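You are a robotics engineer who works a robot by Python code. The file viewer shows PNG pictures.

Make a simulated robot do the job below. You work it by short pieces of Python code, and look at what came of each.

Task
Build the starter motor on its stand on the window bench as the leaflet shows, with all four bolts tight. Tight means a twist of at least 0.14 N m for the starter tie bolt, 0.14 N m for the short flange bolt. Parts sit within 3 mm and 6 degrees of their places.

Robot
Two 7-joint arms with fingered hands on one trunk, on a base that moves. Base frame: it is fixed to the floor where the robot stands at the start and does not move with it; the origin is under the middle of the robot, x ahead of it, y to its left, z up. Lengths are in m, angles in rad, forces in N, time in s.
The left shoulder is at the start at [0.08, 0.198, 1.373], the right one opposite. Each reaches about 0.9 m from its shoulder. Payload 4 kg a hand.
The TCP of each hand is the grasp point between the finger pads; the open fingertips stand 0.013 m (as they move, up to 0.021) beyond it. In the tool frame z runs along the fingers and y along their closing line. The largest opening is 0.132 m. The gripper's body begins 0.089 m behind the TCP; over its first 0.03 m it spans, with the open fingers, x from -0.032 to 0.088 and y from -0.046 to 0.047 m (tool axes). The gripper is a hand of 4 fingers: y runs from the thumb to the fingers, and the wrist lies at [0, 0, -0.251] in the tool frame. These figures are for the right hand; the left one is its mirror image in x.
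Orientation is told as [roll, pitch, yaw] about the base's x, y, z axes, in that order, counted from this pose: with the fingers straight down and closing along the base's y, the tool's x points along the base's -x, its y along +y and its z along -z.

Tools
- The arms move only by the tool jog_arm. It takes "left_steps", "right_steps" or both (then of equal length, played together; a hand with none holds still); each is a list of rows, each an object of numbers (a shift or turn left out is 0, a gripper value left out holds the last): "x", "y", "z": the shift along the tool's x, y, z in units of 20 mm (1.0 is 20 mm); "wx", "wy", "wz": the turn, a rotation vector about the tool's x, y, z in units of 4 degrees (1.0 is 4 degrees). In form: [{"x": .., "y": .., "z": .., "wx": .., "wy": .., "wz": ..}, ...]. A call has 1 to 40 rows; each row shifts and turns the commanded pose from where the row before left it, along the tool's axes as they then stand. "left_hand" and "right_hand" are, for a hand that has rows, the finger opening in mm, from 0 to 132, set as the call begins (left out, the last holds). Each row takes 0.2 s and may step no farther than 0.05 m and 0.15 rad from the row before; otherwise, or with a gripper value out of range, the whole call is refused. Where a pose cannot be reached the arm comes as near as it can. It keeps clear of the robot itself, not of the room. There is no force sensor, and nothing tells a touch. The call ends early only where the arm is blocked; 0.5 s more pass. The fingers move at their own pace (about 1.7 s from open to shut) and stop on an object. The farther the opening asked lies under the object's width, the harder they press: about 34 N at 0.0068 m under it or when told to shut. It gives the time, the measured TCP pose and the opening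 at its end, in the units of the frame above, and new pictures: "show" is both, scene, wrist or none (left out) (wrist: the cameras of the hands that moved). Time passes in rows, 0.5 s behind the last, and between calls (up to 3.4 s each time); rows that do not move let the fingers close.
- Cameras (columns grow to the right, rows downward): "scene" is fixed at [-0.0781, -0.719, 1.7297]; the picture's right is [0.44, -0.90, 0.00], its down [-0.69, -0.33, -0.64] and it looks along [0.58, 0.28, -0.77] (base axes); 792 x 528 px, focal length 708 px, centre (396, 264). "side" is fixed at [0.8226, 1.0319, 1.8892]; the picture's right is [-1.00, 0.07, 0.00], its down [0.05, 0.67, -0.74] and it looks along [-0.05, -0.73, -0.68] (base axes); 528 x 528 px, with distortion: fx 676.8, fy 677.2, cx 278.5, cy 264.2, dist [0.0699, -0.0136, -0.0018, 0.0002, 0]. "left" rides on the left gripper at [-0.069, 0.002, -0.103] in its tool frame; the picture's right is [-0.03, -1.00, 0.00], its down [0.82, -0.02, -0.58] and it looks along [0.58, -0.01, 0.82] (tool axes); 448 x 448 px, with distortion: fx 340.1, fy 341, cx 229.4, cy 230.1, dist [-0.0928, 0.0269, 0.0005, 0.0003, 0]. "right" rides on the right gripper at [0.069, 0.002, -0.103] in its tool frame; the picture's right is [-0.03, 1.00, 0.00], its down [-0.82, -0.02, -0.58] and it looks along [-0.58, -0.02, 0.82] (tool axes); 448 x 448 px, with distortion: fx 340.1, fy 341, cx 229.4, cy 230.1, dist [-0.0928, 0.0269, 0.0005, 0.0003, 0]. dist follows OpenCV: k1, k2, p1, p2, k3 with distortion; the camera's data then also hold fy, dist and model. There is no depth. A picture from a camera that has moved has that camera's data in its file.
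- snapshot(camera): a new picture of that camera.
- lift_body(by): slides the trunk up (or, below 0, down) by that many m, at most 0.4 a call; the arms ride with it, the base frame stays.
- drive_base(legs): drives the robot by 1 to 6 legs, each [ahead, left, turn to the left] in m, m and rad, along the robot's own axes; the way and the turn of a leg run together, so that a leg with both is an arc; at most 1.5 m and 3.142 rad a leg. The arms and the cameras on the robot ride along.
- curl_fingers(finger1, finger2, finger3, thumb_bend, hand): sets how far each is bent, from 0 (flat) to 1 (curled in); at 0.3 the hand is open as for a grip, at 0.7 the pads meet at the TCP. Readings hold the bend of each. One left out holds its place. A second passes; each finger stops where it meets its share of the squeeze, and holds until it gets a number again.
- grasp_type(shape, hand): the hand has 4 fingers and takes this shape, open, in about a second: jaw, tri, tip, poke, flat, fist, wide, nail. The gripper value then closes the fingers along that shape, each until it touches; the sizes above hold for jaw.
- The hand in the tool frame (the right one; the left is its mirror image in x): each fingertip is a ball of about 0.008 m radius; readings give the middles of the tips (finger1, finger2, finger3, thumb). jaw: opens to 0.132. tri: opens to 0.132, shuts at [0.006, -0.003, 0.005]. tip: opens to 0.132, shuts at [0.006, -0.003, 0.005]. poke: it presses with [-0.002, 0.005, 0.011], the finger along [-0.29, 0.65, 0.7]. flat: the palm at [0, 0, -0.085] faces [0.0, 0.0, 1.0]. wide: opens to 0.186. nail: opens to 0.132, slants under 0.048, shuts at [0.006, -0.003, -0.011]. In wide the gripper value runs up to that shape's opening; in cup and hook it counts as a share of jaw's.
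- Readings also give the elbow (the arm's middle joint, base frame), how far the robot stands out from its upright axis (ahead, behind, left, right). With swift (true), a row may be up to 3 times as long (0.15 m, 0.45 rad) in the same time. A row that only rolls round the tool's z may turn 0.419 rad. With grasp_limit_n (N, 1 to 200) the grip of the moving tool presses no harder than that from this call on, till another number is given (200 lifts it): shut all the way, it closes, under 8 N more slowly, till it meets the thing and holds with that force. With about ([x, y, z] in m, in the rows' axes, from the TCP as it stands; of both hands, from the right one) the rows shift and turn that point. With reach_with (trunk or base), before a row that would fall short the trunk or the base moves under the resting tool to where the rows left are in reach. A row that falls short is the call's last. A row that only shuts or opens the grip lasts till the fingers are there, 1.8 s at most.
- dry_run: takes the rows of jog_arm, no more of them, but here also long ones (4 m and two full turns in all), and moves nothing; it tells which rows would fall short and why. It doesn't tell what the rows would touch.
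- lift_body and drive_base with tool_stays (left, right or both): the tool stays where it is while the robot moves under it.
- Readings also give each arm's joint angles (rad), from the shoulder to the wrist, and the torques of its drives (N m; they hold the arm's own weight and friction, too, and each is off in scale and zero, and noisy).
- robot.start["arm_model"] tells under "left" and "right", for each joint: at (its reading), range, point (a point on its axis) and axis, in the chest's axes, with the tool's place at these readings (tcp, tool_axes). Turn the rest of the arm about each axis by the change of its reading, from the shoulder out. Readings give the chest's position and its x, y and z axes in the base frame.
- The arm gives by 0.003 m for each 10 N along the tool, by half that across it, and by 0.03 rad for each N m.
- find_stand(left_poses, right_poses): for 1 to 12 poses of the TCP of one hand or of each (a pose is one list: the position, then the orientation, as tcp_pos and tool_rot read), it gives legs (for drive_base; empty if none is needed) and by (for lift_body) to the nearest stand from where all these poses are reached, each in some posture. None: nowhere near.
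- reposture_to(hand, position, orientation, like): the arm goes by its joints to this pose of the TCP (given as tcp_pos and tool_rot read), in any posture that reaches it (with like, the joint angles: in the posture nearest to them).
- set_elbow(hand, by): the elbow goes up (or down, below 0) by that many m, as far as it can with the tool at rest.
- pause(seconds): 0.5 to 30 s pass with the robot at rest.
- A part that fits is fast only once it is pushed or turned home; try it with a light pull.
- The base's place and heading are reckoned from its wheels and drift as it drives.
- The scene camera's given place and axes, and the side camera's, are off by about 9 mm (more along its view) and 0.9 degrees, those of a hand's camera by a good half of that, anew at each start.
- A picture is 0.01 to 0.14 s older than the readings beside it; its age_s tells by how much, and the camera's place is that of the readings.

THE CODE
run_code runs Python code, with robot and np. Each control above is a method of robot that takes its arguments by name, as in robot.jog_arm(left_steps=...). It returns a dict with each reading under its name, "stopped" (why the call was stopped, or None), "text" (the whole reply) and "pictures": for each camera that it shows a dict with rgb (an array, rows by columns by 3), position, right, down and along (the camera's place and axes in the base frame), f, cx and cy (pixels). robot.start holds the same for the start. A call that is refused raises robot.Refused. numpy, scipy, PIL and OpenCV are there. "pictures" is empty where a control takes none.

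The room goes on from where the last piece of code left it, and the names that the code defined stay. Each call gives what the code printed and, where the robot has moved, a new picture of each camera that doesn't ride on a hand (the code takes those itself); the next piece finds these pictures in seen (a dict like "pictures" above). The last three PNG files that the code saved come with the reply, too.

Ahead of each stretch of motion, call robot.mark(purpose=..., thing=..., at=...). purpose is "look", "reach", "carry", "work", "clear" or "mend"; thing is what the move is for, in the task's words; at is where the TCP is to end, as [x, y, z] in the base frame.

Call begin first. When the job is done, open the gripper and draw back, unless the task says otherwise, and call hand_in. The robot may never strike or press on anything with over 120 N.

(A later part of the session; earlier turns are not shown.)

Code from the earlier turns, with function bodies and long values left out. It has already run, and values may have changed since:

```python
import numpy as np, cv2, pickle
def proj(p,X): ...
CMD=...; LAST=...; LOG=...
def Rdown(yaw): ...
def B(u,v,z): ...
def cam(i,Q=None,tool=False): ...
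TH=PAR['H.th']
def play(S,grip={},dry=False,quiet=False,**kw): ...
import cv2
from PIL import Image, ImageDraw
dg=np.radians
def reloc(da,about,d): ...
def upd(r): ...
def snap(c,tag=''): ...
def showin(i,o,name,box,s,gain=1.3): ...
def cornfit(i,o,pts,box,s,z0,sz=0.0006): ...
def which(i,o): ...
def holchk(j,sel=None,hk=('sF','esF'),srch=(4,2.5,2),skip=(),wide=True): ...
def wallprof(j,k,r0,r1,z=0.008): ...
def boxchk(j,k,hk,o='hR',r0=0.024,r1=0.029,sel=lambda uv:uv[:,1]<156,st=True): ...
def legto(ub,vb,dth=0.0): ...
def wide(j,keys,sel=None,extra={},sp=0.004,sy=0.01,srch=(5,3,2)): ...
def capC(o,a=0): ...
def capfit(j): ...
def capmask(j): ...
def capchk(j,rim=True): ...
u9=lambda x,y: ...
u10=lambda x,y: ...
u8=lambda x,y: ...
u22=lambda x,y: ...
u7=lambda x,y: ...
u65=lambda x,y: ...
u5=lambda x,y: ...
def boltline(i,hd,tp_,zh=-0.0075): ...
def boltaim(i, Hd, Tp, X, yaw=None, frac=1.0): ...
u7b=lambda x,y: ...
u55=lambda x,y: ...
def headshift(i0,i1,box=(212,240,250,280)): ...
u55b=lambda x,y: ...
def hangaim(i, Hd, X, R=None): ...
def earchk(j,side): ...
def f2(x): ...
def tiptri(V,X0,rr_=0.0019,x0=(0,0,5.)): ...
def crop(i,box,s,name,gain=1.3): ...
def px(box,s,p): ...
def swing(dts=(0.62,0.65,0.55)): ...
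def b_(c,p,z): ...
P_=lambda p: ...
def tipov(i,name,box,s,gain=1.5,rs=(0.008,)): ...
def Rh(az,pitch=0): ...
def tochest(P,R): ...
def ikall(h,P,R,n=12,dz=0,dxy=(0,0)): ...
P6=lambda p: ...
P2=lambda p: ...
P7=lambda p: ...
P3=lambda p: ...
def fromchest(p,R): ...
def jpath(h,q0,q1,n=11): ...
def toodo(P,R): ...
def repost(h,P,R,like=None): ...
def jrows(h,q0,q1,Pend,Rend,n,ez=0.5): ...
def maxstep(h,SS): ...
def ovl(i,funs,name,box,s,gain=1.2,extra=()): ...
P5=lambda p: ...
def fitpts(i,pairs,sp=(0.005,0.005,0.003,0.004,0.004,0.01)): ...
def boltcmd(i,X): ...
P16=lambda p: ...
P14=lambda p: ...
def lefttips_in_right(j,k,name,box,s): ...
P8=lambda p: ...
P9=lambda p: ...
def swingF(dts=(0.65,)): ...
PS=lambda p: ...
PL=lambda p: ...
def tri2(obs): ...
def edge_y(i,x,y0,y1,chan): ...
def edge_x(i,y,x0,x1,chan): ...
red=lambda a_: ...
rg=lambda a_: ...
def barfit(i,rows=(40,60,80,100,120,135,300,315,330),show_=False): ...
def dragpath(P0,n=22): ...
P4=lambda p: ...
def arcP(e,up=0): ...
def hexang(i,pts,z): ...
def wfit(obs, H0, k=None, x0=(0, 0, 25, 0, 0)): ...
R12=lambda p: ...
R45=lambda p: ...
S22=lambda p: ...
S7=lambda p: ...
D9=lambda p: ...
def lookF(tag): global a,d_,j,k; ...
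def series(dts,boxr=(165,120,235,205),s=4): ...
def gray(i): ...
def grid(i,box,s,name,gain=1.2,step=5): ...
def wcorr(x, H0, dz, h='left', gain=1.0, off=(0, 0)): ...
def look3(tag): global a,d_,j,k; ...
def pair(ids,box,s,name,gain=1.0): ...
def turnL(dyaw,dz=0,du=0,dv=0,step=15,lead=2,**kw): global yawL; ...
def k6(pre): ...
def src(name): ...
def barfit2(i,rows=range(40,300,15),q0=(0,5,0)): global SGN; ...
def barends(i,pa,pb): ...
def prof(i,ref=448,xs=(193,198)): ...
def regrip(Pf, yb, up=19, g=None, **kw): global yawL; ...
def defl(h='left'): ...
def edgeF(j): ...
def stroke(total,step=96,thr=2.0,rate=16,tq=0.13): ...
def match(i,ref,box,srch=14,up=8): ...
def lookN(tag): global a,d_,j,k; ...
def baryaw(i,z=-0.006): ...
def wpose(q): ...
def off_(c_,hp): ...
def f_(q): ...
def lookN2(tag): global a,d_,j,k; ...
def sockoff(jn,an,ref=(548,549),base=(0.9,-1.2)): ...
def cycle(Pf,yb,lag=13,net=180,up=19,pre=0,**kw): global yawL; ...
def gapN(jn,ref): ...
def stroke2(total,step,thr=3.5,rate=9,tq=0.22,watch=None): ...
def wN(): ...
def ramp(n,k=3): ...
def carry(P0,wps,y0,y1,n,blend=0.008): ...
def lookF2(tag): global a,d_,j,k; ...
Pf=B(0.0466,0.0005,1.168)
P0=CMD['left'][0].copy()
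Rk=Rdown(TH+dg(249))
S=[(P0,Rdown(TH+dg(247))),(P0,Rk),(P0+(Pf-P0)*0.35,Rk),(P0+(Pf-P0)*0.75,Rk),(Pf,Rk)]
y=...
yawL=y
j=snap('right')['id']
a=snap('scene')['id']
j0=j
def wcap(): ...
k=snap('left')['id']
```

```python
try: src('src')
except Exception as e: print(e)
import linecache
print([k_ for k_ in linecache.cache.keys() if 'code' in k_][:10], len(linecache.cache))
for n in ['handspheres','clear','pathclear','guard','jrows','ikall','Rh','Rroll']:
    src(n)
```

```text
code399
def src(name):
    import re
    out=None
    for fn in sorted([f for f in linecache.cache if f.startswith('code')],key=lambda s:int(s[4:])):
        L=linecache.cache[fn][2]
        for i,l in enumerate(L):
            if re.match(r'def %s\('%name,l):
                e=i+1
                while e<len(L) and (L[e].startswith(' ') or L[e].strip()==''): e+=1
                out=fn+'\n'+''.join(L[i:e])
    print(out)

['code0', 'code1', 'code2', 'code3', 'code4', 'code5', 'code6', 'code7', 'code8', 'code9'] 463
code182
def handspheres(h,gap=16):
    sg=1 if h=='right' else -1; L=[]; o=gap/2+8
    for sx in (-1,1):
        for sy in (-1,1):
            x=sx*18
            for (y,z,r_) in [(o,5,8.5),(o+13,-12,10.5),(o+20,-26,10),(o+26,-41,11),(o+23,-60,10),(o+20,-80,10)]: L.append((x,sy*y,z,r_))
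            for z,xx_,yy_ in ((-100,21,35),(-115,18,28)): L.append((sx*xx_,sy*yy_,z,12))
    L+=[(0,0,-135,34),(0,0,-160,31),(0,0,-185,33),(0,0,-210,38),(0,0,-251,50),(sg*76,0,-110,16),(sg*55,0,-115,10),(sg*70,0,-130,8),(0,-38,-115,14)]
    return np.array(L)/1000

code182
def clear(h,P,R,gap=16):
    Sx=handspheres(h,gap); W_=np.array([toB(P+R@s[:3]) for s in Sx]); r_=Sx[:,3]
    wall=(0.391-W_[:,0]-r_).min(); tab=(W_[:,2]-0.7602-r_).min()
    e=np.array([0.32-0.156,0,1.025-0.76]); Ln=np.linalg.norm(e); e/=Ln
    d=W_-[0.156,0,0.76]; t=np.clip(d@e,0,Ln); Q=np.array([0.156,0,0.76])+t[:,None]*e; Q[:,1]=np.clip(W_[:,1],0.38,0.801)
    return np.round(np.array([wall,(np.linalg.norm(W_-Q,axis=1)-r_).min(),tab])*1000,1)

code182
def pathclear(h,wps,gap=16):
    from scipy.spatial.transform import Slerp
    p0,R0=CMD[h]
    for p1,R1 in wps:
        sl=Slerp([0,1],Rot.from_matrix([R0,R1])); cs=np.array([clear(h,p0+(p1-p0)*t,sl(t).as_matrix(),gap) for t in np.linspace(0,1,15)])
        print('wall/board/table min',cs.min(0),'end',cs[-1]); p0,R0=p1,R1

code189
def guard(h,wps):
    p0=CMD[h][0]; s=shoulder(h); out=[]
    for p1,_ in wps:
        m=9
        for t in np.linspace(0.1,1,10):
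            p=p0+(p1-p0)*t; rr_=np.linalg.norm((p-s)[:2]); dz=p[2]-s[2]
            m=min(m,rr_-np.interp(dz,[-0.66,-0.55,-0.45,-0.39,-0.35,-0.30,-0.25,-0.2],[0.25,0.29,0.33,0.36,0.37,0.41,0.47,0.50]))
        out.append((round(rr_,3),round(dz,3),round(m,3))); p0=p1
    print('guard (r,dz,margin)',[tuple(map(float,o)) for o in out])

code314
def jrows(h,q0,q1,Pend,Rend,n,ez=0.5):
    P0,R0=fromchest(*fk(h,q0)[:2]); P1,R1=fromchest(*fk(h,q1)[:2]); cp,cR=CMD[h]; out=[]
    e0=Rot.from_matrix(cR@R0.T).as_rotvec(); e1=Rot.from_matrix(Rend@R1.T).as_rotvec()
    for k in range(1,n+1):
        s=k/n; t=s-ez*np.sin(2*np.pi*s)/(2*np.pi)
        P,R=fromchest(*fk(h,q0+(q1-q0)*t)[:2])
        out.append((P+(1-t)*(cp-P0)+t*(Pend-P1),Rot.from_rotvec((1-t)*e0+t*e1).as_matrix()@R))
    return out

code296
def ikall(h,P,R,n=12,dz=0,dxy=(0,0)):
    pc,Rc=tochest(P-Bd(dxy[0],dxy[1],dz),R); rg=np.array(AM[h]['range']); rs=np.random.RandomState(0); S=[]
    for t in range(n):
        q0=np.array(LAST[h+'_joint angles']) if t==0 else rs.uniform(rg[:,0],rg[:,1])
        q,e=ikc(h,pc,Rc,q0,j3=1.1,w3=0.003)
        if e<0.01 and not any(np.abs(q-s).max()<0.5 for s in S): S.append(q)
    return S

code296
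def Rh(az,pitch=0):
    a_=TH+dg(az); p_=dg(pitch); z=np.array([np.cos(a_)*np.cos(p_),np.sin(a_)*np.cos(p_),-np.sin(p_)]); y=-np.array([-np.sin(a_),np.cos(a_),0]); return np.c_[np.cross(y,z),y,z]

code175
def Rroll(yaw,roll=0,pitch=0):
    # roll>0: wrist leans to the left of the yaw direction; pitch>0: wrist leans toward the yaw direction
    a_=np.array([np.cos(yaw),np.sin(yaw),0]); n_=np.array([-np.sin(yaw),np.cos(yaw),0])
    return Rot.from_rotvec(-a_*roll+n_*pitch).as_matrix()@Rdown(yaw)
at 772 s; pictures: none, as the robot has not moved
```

```python
import re
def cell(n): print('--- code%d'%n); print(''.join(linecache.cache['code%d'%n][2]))
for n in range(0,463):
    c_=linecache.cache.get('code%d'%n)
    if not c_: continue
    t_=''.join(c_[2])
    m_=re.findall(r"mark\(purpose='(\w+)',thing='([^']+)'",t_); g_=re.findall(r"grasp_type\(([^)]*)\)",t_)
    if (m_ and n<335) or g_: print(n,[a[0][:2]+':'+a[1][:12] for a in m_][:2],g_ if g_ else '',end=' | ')
```

```text
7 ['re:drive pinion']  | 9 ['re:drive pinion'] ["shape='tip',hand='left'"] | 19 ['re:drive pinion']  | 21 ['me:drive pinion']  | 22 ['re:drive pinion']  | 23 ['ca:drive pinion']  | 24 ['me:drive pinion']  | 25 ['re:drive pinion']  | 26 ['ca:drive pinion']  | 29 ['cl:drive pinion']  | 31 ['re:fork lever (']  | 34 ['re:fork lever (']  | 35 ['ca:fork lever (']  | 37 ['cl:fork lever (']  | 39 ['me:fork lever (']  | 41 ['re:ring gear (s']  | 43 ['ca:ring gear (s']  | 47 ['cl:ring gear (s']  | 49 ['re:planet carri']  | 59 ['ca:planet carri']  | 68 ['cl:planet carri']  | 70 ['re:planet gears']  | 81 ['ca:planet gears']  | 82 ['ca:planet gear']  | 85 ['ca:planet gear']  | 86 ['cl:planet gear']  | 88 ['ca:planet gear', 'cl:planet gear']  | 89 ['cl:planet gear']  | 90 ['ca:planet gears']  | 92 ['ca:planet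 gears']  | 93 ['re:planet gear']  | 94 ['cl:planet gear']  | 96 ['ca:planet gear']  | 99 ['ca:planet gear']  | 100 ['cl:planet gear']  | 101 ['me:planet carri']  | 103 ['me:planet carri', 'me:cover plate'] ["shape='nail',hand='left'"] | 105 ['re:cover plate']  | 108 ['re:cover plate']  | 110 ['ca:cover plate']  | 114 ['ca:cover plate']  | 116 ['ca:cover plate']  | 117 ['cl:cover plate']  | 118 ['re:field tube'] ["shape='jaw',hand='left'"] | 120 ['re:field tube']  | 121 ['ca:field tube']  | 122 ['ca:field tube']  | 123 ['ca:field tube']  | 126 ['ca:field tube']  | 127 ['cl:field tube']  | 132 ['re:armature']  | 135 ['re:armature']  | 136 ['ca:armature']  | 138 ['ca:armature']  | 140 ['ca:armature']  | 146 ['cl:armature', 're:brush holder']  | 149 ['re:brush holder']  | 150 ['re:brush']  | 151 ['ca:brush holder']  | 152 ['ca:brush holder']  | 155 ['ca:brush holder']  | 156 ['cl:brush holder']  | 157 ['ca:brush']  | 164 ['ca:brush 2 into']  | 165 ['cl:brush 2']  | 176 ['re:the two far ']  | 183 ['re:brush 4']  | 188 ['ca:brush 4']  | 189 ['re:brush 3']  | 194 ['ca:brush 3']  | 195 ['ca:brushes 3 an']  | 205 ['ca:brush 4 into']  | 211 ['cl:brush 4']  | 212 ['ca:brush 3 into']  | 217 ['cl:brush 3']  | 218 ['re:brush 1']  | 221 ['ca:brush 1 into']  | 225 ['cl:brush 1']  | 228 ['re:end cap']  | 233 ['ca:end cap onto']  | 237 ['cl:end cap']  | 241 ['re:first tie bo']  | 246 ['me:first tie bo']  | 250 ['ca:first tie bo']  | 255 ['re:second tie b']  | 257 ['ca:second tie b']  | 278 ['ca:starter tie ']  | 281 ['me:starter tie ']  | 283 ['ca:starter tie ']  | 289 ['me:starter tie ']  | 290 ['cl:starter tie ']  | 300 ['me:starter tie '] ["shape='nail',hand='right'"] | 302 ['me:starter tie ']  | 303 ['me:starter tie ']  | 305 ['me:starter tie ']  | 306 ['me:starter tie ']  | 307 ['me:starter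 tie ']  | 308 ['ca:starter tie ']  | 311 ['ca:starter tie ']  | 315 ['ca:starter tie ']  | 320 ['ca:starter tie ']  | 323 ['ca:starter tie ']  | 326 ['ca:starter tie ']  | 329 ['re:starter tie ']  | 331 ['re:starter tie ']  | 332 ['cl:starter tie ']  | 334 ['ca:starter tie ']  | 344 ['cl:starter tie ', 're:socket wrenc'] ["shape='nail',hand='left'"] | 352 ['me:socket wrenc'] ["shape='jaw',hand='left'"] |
at 772 s; pictures: none, as the robot has not moved
```

```python
tags=[(p['id'],p['tag']) for p in LOG if any(s in p['tag'] for s in ('nail','tieA','leaf','sol','plung'))]
print(tags)
ids=[t[0] for t in tags if t[1] in ('tieA hover','tieA astride3','tieA caged')]
print(ids)
pair(ids[:3],(130,110,330,330),2.6,'a.png',1.2)
pair([325,330,443],(0,0,448,448),1.15,'b.png',1.2)
pair([447,459,k],(0,0,448,448),1.15,'c.png',1.2)
print(LOG[ids[0]].keys())
```

```text
[(100, 'nail open'), (101, 'nail 38'), (104, 'nail down'), (105, 'nail down2'), (106, 'nail shut'), (211, 'hover tieA'), (212, 'at tieA'), (213, 'closed tieA'), (215, 'reopened tieA'), (217, 'at tieA 2'), (218, 'closed tieA 2'), (219, 'lifted tieA'), (221, 'lifted tieA'), (222, 'tieA hover'), (223, 'tieA hover'), (224, 'tieA hover'), (308, 'tieA hover'), (310, 'tieA astride'), (311, 'tieA hooked'), (312, 'tieA dragged'), (313, 'tieA astride2'), (314, 'tieA caged'), (315, 'tieA lifted'), (316, 'tieA astride3'), (317, 'tieA caged2'), (318, 'tieA lifted2'), (319, 'tieA level'), (320, 'tieA level'), (321, 'tieA over'), (324, 'tieA at ear'), (325, 'tieA at ear'), (327, 'tieA at ear2'), (328, 'tieA at ear2'), (329, 'tieA in ear'), (330, 'tieA in ear'), (331, 'tieA handover'), (332, 'tieA handover'), (333, 'tieA handover2'), (334, 'tieA handover2'), (335, 'tieA hanging'), (336, 'tieA hanging')]
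[222, 223, 224, 308, 314, 316]
dict_keys(['position', 'right', 'down', 'along', 'f', 'cx', 'cy', 'fy', 'dist', 'model', 'age_s', 'rgb', 'cam', 'tag', 'epoch', 'id', 'read', 'cmd'])
at 772 s; pictures: a.png, b.png, c.png
```

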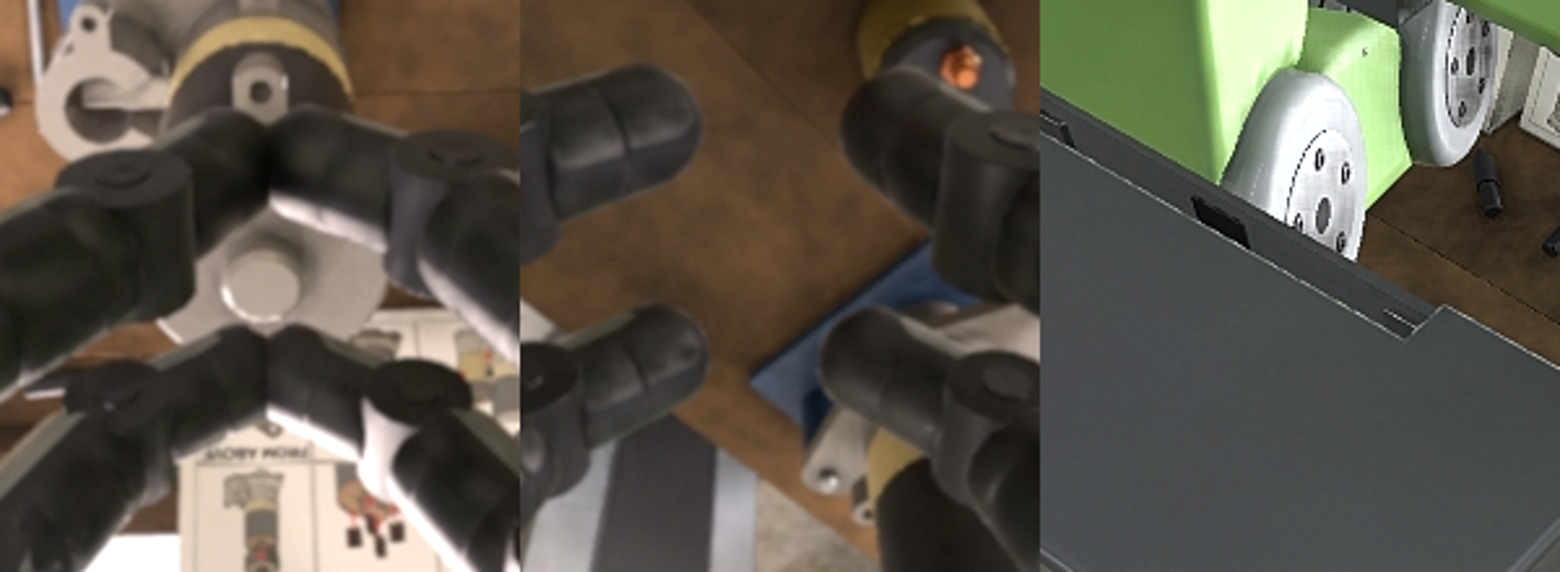

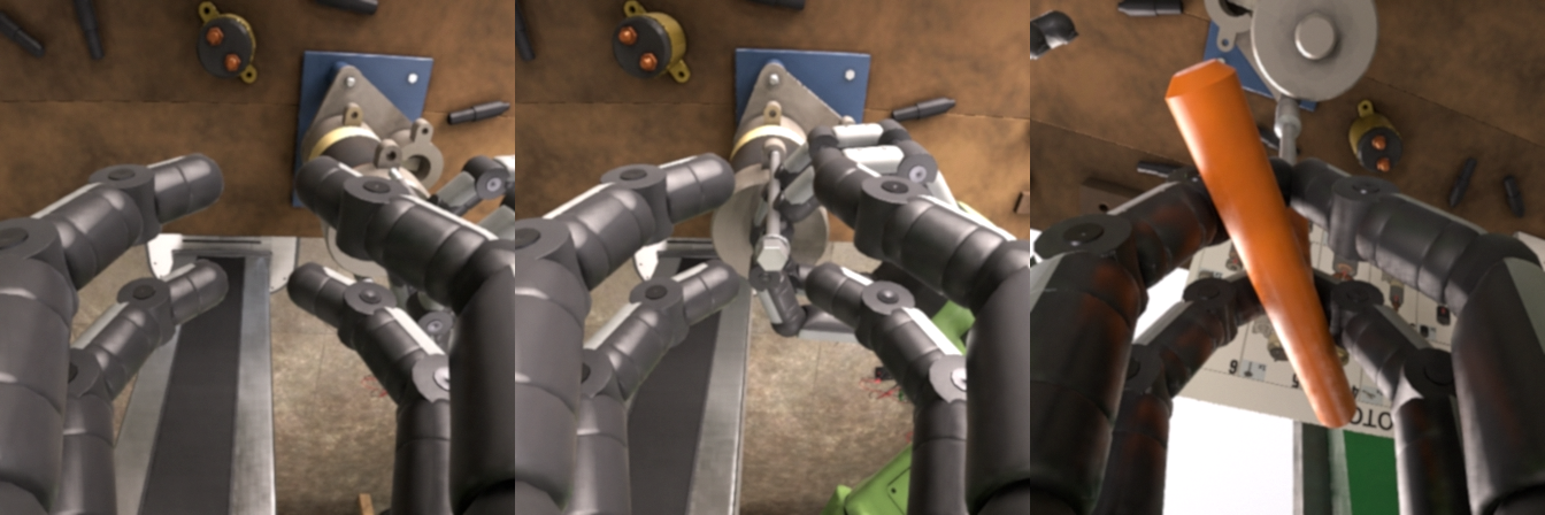

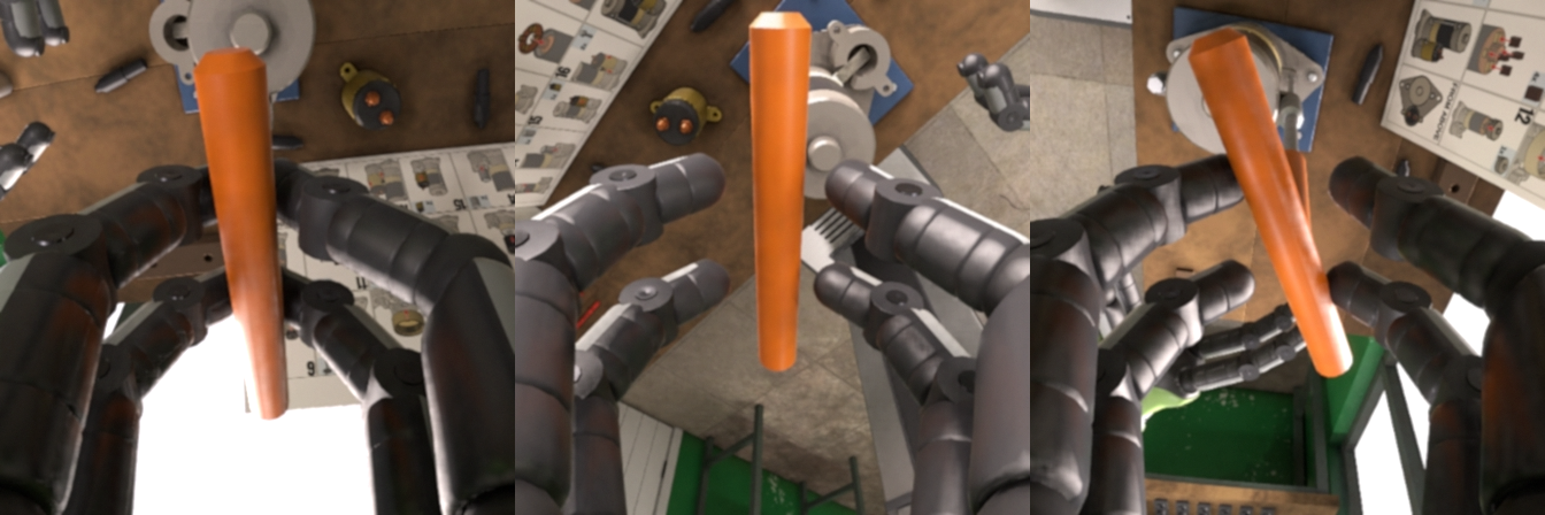

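```python
pair([308,316,317],(150,110,320,330),3.0,'a.png',1.3)
pair([212,213,218],(170,140,290,300),4.3,'b.png',1.3)
for i_ in (100,101,104,106,308,310,311,316,317,212,213,218):
    rd=LOG[i_]['read']; h_=LOG[i_]['cam']
    print(i_,LOG[i_]['tag'],np.round(np.array(rd[h_+'_fingertips'])*1000,1).tolist(),rd.get(h_+'_bend'),rd.get(h_+'_gripper_width',None))
print(list(rd.keys()))
pair([100,101,106],(0,0,448,448),1.15,'c.png',1.3)
```

```text
100 nail open [[-18.3, 69.2, 7.3], [18.2, 71.6, 6.5], [18.2, -72.2, 5.3], [-18.2, -71.5, 6.0]] [0.33, 0.32, 0.31, 0.33] None
101 nail 38 [[-17.9, 27.1, -11.1], [17.2, 27.0, -10.8], [17.5, -27.1, -11.0], [-18.2, -27.5, -10.9]] [0.63, 0.63, 0.63, 0.48] None
104 nail down [[-17.9, 27.1, -11.1], [17.2, 27.0, -10.8], [17.5, -27.1, -11.0], [-18.2, -27.5, -10.9]] [0.63, 0.63, 0.63, 0.48] None
106 nail shut [[-17.8, 21.0, -12.1], [18.4, 11.9, -11.1], [18.1, -8.6, -10.2], [-18.0, -18.6, -12.3]] [0.68, 0.73, 0.75, 0.52] None
308 tieA hover [[18.0, 10.7, -10.7], [-17.5, 10.3, -10.3], [-18.4, -11.5, -11.3], [18.0, -12.0, -11.1]] [0.73, 0.73, 0.73, 0.58] None
310 tieA astride [[18.0, 10.7, -10.7], [-17.5, 10.3, -10.3], [-18.4, -11.5, -11.3], [18.0, -12.0, -11.1]] [0.73, 0.73, 0.73, 0.58] None
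311 tieA hooked [[18.3, 4.6, -10.8], [-17.9, 7.3, -10.6], [-18.0, -8.0, -10.0], [18.1, -7.3, -12.5]] [0.76, 0.74, 0.74, 0.87] None
316 tieA astride3 [[18.0, 13.3, -10.7], [-17.4, 13.3, -10.9], [-18.1, -12.1, -9.9], [17.7, -12.0, -10.5]] [0.72, 0.72, 0.72, 0.58] None
317 tieA caged2 [[17.8, 6.7, -10.6], [-18.7, 7.8, -11.0], [-18.1, -6.2, -11.6], [17.7, -7.2, -11.9]] [0.75, 0.74, 0.75, 0.87] None
212 at tieA [[18.0, 18.5, 5.1], [-18.5, 18.0, 5.0], [-18.4, -18.4, 4.7], [18.4, -17.9, 5.3]] [0.64, 0.64, 0.64, 0.64] None
213 closed tieA [[18.0, 6.4, 5.5], [-17.8, 2.8, 1.9], [-18.0, -5.1, 2.5], [17.5, -4.7, 5.5]] [0.7, 0.73, 0.72, 0.7] None
218 closed tieA 2 [[18.0, 6.5, 5.7], [-17.6, 9.3, 4.5], [-18.2, -7.4, 3.9], [17.8, -3.9, 4.9]] [0.7, 0.7, 0.7, 0.7] None
['stopped', 't', 'left_tcp_pos', 'left_tool_rot', 'left_grip_width', 'left_shape', 'left_bend', 'left_fingertips', 'left_joint angles', 'left_joint torques', 'left_elbow', 'right_tcp_pos', 'right_tool_rot', 'right_grip_width', 'right_shape', 'right_bend', 'right_fingertips', 'right_joint angles', 'right_joint torques', 'right_elbow', 'trunk travel left (down, up)', 'robot x, y, heading', 'stands out', 'chest position', 'chest axes', "left joints allow a turn about the tool's z of", "right joints allow a turn about the tool's z of", 'stopped in row 9 (right hand)', 'stopped in row 17 (left hand)', 'stopped in row 18 (left hand)']
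at 772 s; pictures: a.png, b.png, c.png
```

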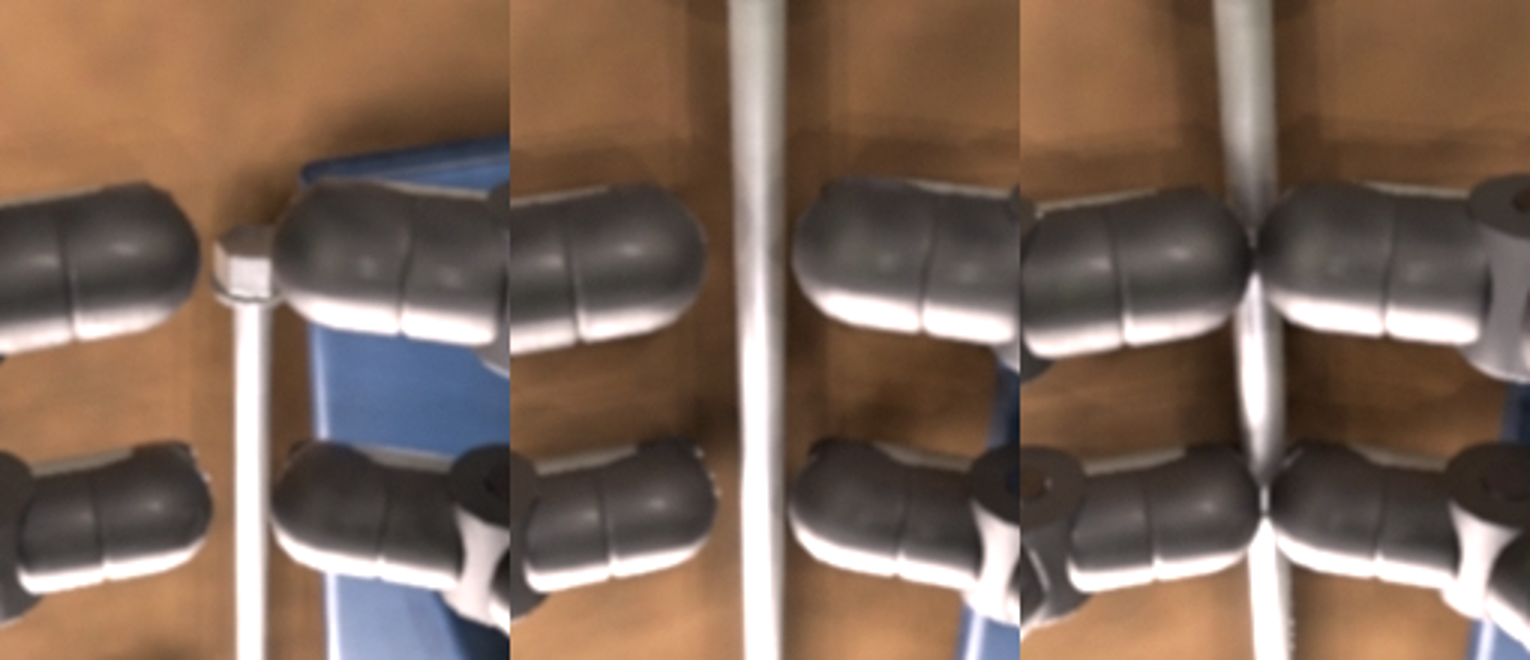

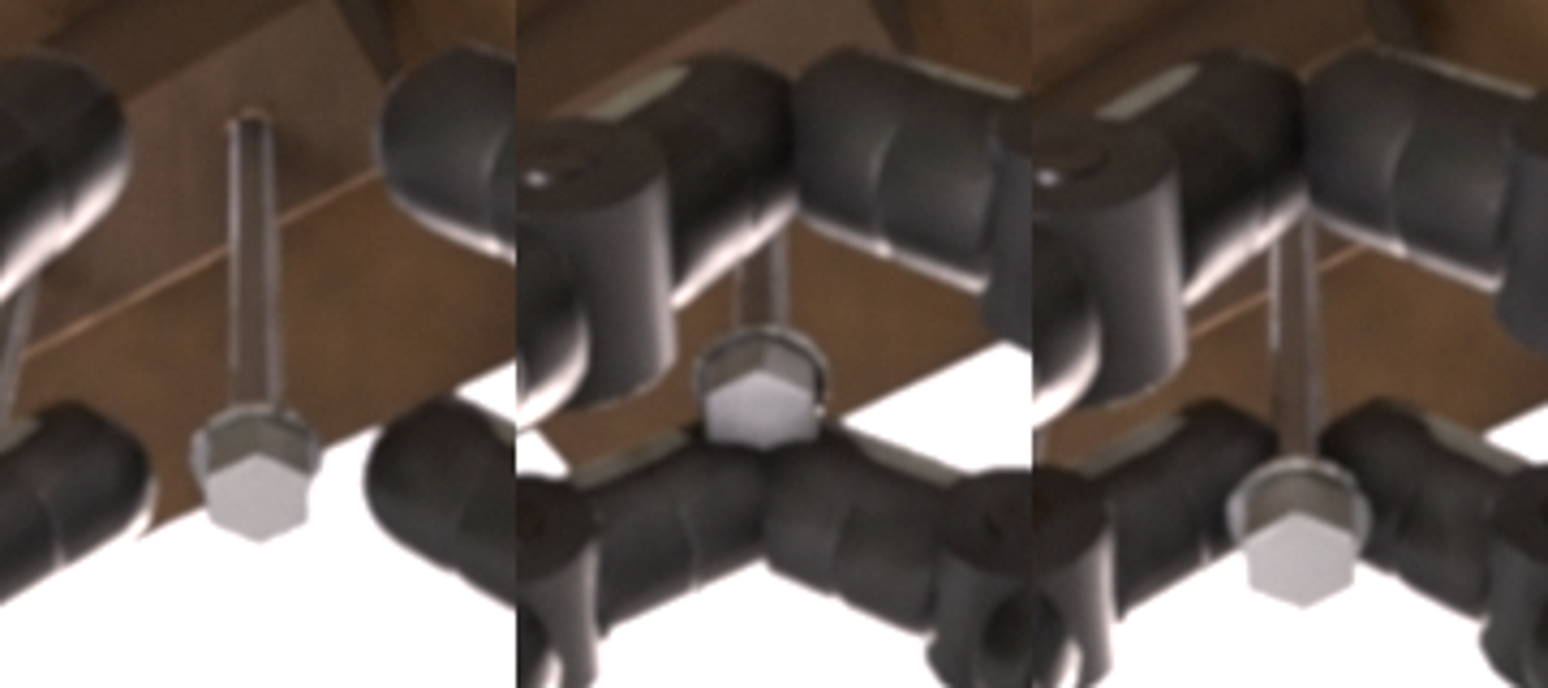

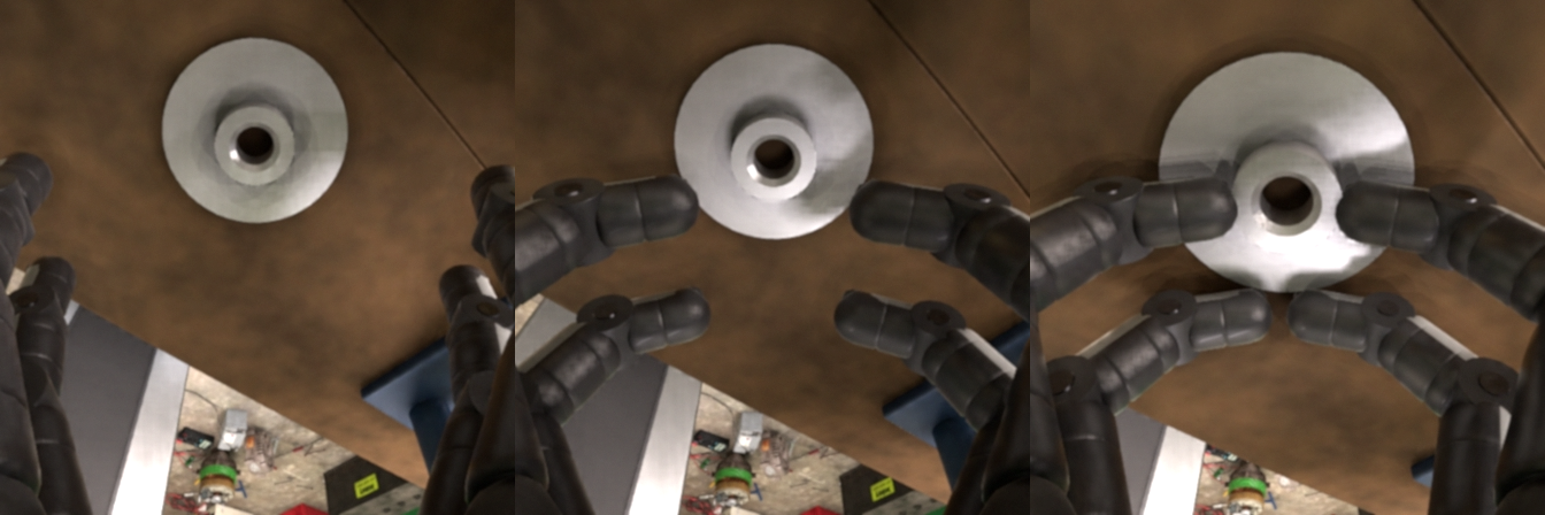

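```python
Sg=B(0.099,0.113,0.80)
cand=[]
for p in LOG:
    if p['cam'] in('left','right'):
        try:
            c_=cam(p['id']); d3=Sg-np.array(c_['position']); zz=d3@np.array(c_['along'])
            if zz<0.05: continue
            uv=np.array(proj(c_,Sg)).ravel()
            if abs(d3@np.array(c_['right']))/zz>0.7 or abs(d3@np.array(c_['down']))/zz>0.7: continue
            if 25<uv[0]<423 and 25<uv[1]<423:
                im=p['rgb'][int(uv[1])-20:int(uv[1])+20,int(uv[0])-20:int(uv[0])+20].astype(float)
                ye=((im[...,0]-im[...,2]>40)&(im[...,1]>0.78*im[...,0])).mean()
                cand.append((p['id'],p['cam'],round(float(zz),3),uv.round().astype(int).tolist(),round(float(ye),2)))
        except Exception as e: pass
cand=[c_ for c_ in cand if c_[4]>0.08]
cand.sort(key=lambda t:t[2]); print(len(cand),cand[:60])
def tiles(ids,X,half,s,name,cols=4,gain=1.3):
    T=[]
    for i_ in ids:
        uv=np.array(proj(cam(i_),X)).ravel().round().astype(int); im=np.pad(LOG[i_]['rgb'],((half,half),(half,half),(0,0)))
        t=im[max(uv[1],0):max(uv[1],0)+2*half,max(uv[0],0):max(uv[0],0)+2*half]
        t=cv2.resize(np.clip(t*float(gain),0,255).astype(np.uint8),(int(2*half*s),int(2*half*s)),interpolation=cv2.INTER_CUBIC); cv2.putText(t,str(i_),(4,18),0,0.6,(0,255,0),2); T.append(t)
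    while len(T)%cols: T.append(T[0]*0)
    Image.fromarray(np.vstack([np.hstack(T[r*cols:(r+1)*cols]) for r in range(len(T)//cols)])).save(name)
import cv2
tiles([c_[0] for c_ in cand[:24]],Sg,60,2.1,'a.png',cols=6)
```

```text
178 [(75, 'right', 0.246, [36, 177], 0.09), (351, 'left', 0.252, [78, 48], 0.12), (343, 'left', 0.254, [81, 47], 0.12), (353, 'left', 0.254, [77, 47], 0.14), (345, 'left', 0.255, [81, 47], 0.1), (347, 'left', 0.255, [80, 47], 0.13), (349, 'left', 0.255, [80, 47], 0.13), (337, 'left', 0.261, [84, 48], 0.12), (339, 'left', 0.261, [85, 48], 0.1), (341, 'left', 0.261, [85, 48], 0.11), (56, 'right', 0.276, [37, 232], 0.1), (54, 'right', 0.303, [78, 213], 0.09), (55, 'right', 0.304, [80, 214], 0.1), (156, 'right', 0.306, [69, 156], 0.1), (10, 'left', 0.308, [173, 101], 0.11), (6, 'left', 0.309, [173, 102], 0.12), (155, 'right', 0.313, [72, 153], 0.1), (154, 'right', 0.321, [73, 153], 0.1), (157, 'right', 0.321, [76, 149], 0.12), (332, 'left', 0.333, [115, 39], 0.17), (334, 'left', 0.333, [115, 39], 0.16), (336, 'left', 0.333, [115, 39], 0.17), (201, 'right', 0.347, [112, 154], 0.13), (136, 'right', 0.353, [289, 215], 0.09), (330, 'left', 0.353, [122, 34], 0.18), (45, 'right', 0.41, [199, 337], 0.13), (617, 'left', 0.417, [82, 54], 0.09), (620, 'left', 0.417, [82, 54], 0.12), (565, 'left', 0.429, [88, 92], 0.11), (575, 'left', 0.445, [94, 91], 0.13), (569, 'left', 0.446, [93, 90], 0.11), (573, 'left', 0.446, [93, 90], 0.09), (579, 'left', 0.446, [93, 95], 0.11), (577, 'left', 0.447, [94, 94], 0.11), (593, 'left', 0.447, [95, 94], 0.11), (596, 'left', 0.447, [95, 94], 0.1), (459, 'left', 0.452, [144, 97], 0.15), (456, 'right', 0.46, [202, 245], 0.14), (460, 'right', 0.46, [202, 245], 0.14), (465, 'right', 0.46, [202, 245], 0.14), (469, 'right', 0.46, [202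, 245], 0.11), (473, 'right', 0.46, [202, 245], 0.12), (477, 'right', 0.46, [202, 245], 0.13), (481, 'right', 0.46, [202, 245], 0.13), (485, 'right', 0.46, [202, 245], 0.14), (489, 'right', 0.46, [202, 245], 0.13), (493, 'right', 0.46, [202, 245], 0.13), (501, 'right', 0.46, [202, 245], 0.14), (497, 'right', 0.461, [202, 244], 0.15), (335, 'right', 0.462, [201, 247], 0.11), (340, 'right', 0.462, [202, 245], 0.13), (342, 'right', 0.462, [202, 245], 0.12), (344, 'right', 0.462, [202, 245], 0.13), (346, 'right', 0.462, [202, 245], 0.13), (350, 'right', 0.462, [202, 245], 0.11), (371, 'right', 0.462, [202, 247], 0.09), (505, 'right', 0.462, [203, 247], 0.15), (508, 'right', 0.462, [202, 246], 0.15), (509, 'right', 0.462, [203, 246], 0.17), (510, 'right', 0.462, [203, 246], 0.14)]
at 772 s; pictures: a.png
```

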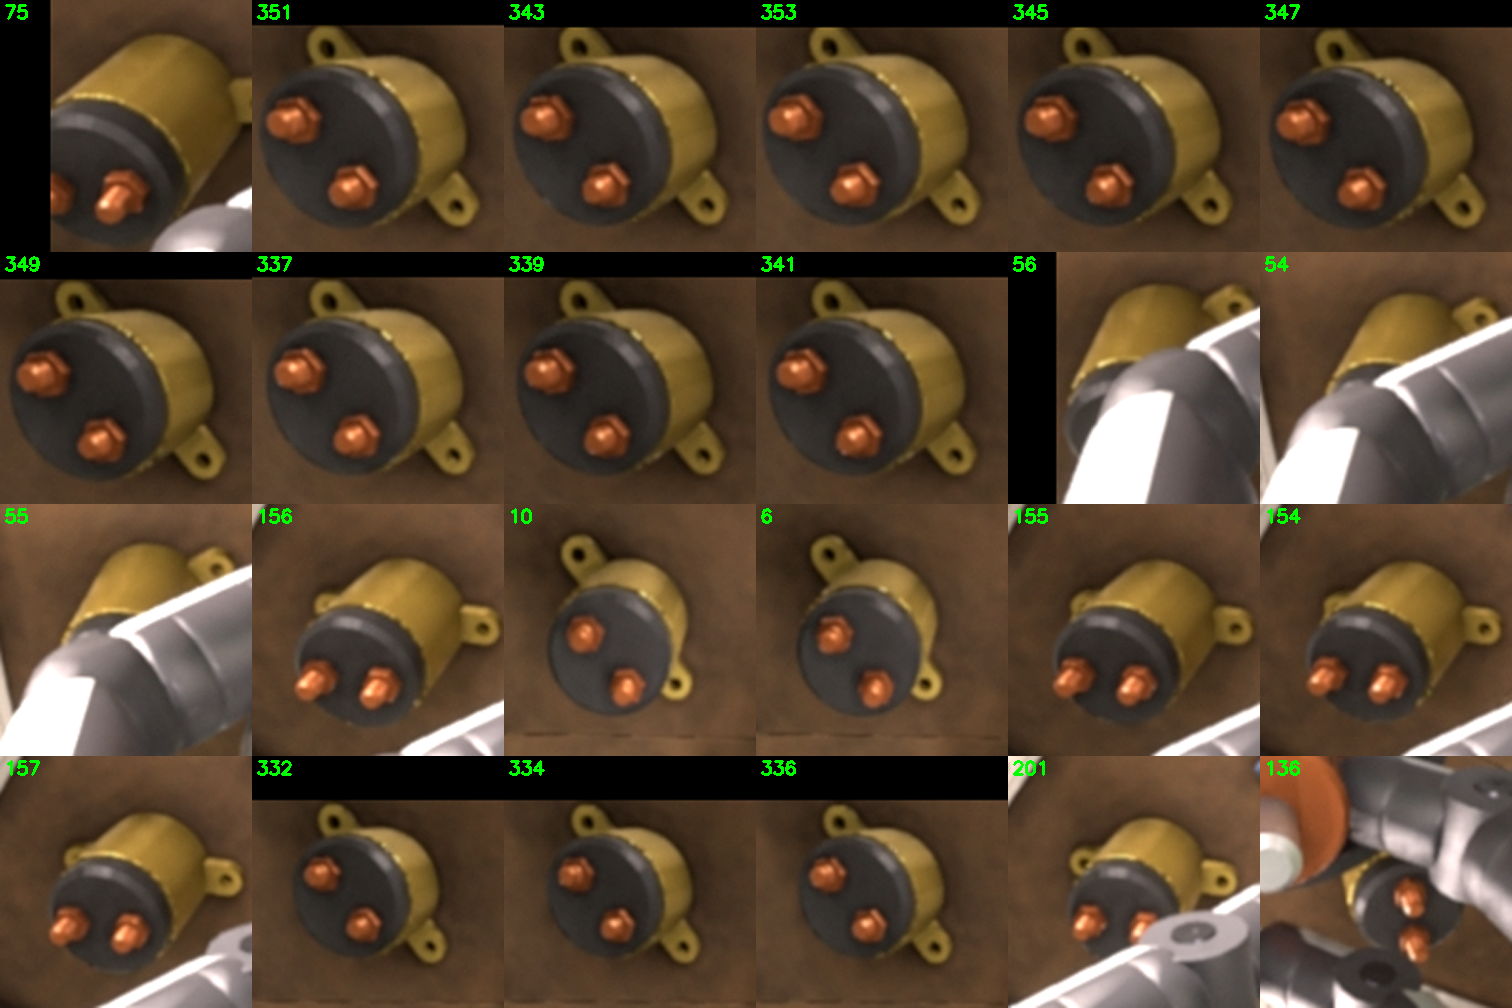

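```python
for n in ['par','obj','frame','circ','silh','addedge','solve','show','initpic','cam','inhand','fitin','fitw','toolto','offs','tri2','fitpts']:
    src(n)
```

```text
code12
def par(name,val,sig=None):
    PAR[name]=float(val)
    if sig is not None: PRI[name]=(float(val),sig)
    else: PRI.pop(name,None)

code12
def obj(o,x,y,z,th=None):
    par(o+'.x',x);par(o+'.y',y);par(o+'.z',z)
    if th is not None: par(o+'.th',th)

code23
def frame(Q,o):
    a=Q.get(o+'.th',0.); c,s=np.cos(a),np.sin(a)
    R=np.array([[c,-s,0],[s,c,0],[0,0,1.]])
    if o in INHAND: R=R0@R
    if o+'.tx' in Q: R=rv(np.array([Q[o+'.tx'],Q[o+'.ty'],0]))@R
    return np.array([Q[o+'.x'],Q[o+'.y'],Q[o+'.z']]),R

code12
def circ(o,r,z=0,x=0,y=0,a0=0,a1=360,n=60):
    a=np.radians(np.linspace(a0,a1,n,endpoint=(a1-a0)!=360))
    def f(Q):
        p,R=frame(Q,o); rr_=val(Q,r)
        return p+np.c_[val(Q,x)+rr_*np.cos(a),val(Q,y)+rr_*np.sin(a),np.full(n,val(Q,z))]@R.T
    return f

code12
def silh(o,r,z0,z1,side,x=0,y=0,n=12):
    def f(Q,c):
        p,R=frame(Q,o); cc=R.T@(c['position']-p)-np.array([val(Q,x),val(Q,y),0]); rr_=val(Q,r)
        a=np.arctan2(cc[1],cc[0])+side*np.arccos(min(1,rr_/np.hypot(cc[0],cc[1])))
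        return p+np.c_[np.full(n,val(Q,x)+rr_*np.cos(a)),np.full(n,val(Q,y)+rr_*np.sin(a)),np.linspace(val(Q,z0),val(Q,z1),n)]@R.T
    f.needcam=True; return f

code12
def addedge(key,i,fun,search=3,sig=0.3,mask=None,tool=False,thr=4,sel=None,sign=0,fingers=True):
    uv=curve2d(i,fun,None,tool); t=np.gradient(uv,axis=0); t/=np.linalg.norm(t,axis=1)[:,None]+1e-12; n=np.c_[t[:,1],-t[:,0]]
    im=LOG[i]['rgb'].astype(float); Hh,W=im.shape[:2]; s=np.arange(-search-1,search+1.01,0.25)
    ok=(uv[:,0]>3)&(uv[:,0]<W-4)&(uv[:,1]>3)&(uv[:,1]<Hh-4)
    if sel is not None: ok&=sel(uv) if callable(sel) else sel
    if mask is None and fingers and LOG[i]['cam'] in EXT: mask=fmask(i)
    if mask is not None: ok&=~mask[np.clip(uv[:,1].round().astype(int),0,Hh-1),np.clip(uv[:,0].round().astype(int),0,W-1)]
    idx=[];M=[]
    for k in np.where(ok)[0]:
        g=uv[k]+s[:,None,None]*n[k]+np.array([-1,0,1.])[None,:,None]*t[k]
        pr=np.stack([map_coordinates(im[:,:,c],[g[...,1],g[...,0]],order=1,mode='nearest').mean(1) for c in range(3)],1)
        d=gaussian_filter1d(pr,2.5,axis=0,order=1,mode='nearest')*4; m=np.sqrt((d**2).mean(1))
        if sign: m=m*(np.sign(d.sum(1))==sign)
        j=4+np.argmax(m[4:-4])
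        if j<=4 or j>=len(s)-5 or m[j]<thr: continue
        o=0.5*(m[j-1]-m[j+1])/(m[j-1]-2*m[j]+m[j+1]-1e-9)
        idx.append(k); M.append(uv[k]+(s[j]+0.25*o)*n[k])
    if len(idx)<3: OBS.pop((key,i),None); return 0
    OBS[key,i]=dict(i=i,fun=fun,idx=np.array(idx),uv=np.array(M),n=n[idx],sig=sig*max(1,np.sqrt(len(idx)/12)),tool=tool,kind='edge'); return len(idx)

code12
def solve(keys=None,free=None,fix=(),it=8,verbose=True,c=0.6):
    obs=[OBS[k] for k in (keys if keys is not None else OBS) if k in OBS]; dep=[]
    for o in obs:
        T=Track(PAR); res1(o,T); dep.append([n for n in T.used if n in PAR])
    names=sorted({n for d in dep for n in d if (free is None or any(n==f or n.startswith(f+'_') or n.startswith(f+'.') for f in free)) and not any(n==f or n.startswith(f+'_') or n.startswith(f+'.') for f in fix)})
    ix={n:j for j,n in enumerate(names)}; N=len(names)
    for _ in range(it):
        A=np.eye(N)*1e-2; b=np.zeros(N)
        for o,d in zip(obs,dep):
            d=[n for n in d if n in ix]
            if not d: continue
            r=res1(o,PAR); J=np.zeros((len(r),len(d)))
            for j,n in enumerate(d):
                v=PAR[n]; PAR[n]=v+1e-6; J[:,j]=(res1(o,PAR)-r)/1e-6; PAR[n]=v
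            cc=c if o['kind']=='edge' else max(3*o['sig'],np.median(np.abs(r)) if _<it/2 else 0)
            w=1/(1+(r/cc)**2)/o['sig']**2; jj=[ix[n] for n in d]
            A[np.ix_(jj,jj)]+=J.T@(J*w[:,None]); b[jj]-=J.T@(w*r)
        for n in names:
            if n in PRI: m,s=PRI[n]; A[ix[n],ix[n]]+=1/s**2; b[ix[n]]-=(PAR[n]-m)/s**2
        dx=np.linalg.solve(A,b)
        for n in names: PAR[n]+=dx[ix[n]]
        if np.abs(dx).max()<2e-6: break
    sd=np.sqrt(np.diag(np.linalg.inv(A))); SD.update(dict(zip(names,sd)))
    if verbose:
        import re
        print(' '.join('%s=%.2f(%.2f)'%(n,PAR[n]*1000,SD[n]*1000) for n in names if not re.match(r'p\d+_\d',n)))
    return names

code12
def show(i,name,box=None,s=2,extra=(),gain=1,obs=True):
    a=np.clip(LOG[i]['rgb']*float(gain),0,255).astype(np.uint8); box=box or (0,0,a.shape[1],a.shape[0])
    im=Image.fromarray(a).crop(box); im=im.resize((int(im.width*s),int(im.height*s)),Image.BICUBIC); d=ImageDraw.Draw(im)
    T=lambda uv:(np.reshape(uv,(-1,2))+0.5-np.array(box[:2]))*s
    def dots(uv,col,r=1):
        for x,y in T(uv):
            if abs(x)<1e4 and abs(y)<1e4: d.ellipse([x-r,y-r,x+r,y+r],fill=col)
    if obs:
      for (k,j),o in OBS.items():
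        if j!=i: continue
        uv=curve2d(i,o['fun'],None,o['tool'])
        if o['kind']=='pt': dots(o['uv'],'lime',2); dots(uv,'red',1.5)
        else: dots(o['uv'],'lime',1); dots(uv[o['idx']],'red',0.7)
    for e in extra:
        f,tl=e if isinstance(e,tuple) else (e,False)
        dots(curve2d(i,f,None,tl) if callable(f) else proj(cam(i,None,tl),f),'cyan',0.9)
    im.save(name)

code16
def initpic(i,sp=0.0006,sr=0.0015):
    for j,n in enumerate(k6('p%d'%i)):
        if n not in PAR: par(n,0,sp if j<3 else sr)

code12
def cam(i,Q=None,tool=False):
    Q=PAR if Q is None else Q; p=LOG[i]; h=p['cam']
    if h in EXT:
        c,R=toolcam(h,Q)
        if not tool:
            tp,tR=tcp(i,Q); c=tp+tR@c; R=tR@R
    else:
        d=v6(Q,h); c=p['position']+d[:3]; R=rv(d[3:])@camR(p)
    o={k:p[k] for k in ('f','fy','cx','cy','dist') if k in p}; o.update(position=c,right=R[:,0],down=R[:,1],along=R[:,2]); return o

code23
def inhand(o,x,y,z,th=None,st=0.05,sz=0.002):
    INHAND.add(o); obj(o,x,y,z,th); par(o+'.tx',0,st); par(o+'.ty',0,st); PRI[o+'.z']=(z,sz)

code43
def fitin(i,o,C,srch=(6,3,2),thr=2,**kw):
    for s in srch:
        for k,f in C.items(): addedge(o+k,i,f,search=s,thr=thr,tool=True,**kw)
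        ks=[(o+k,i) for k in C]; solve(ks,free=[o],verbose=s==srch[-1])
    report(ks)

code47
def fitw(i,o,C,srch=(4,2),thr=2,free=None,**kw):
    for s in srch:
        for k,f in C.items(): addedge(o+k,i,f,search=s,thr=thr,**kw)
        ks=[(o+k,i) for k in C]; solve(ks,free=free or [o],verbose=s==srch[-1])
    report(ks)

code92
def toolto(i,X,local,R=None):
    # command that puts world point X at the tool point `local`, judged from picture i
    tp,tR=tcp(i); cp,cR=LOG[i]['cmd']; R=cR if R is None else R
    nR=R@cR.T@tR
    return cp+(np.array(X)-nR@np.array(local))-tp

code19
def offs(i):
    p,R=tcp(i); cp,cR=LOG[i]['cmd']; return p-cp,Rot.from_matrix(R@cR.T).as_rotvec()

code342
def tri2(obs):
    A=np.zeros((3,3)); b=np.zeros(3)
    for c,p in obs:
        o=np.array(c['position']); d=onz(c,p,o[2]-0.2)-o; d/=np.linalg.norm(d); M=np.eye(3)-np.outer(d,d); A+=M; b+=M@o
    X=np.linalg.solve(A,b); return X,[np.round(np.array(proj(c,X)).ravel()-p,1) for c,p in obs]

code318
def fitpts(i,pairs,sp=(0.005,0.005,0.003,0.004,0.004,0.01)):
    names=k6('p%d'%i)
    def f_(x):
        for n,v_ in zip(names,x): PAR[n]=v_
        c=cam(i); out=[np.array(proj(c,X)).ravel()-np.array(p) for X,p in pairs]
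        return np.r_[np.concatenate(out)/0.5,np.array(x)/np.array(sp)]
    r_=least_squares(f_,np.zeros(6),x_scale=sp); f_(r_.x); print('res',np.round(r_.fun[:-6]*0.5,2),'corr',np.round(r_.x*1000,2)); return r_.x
at 772 s; pictures: none, as the robot has not moved
```

```python
crop(351,(18,0,138,108),10,'a.png',1.5); crop(156,(10,100,130,215),10,'b.png',1.5)
crop(j0,(165,195,235,290),11,'c.png',1.2); print(j0)
```

```text
664
at 772 s; pictures: a.png, b.png, c.png
```

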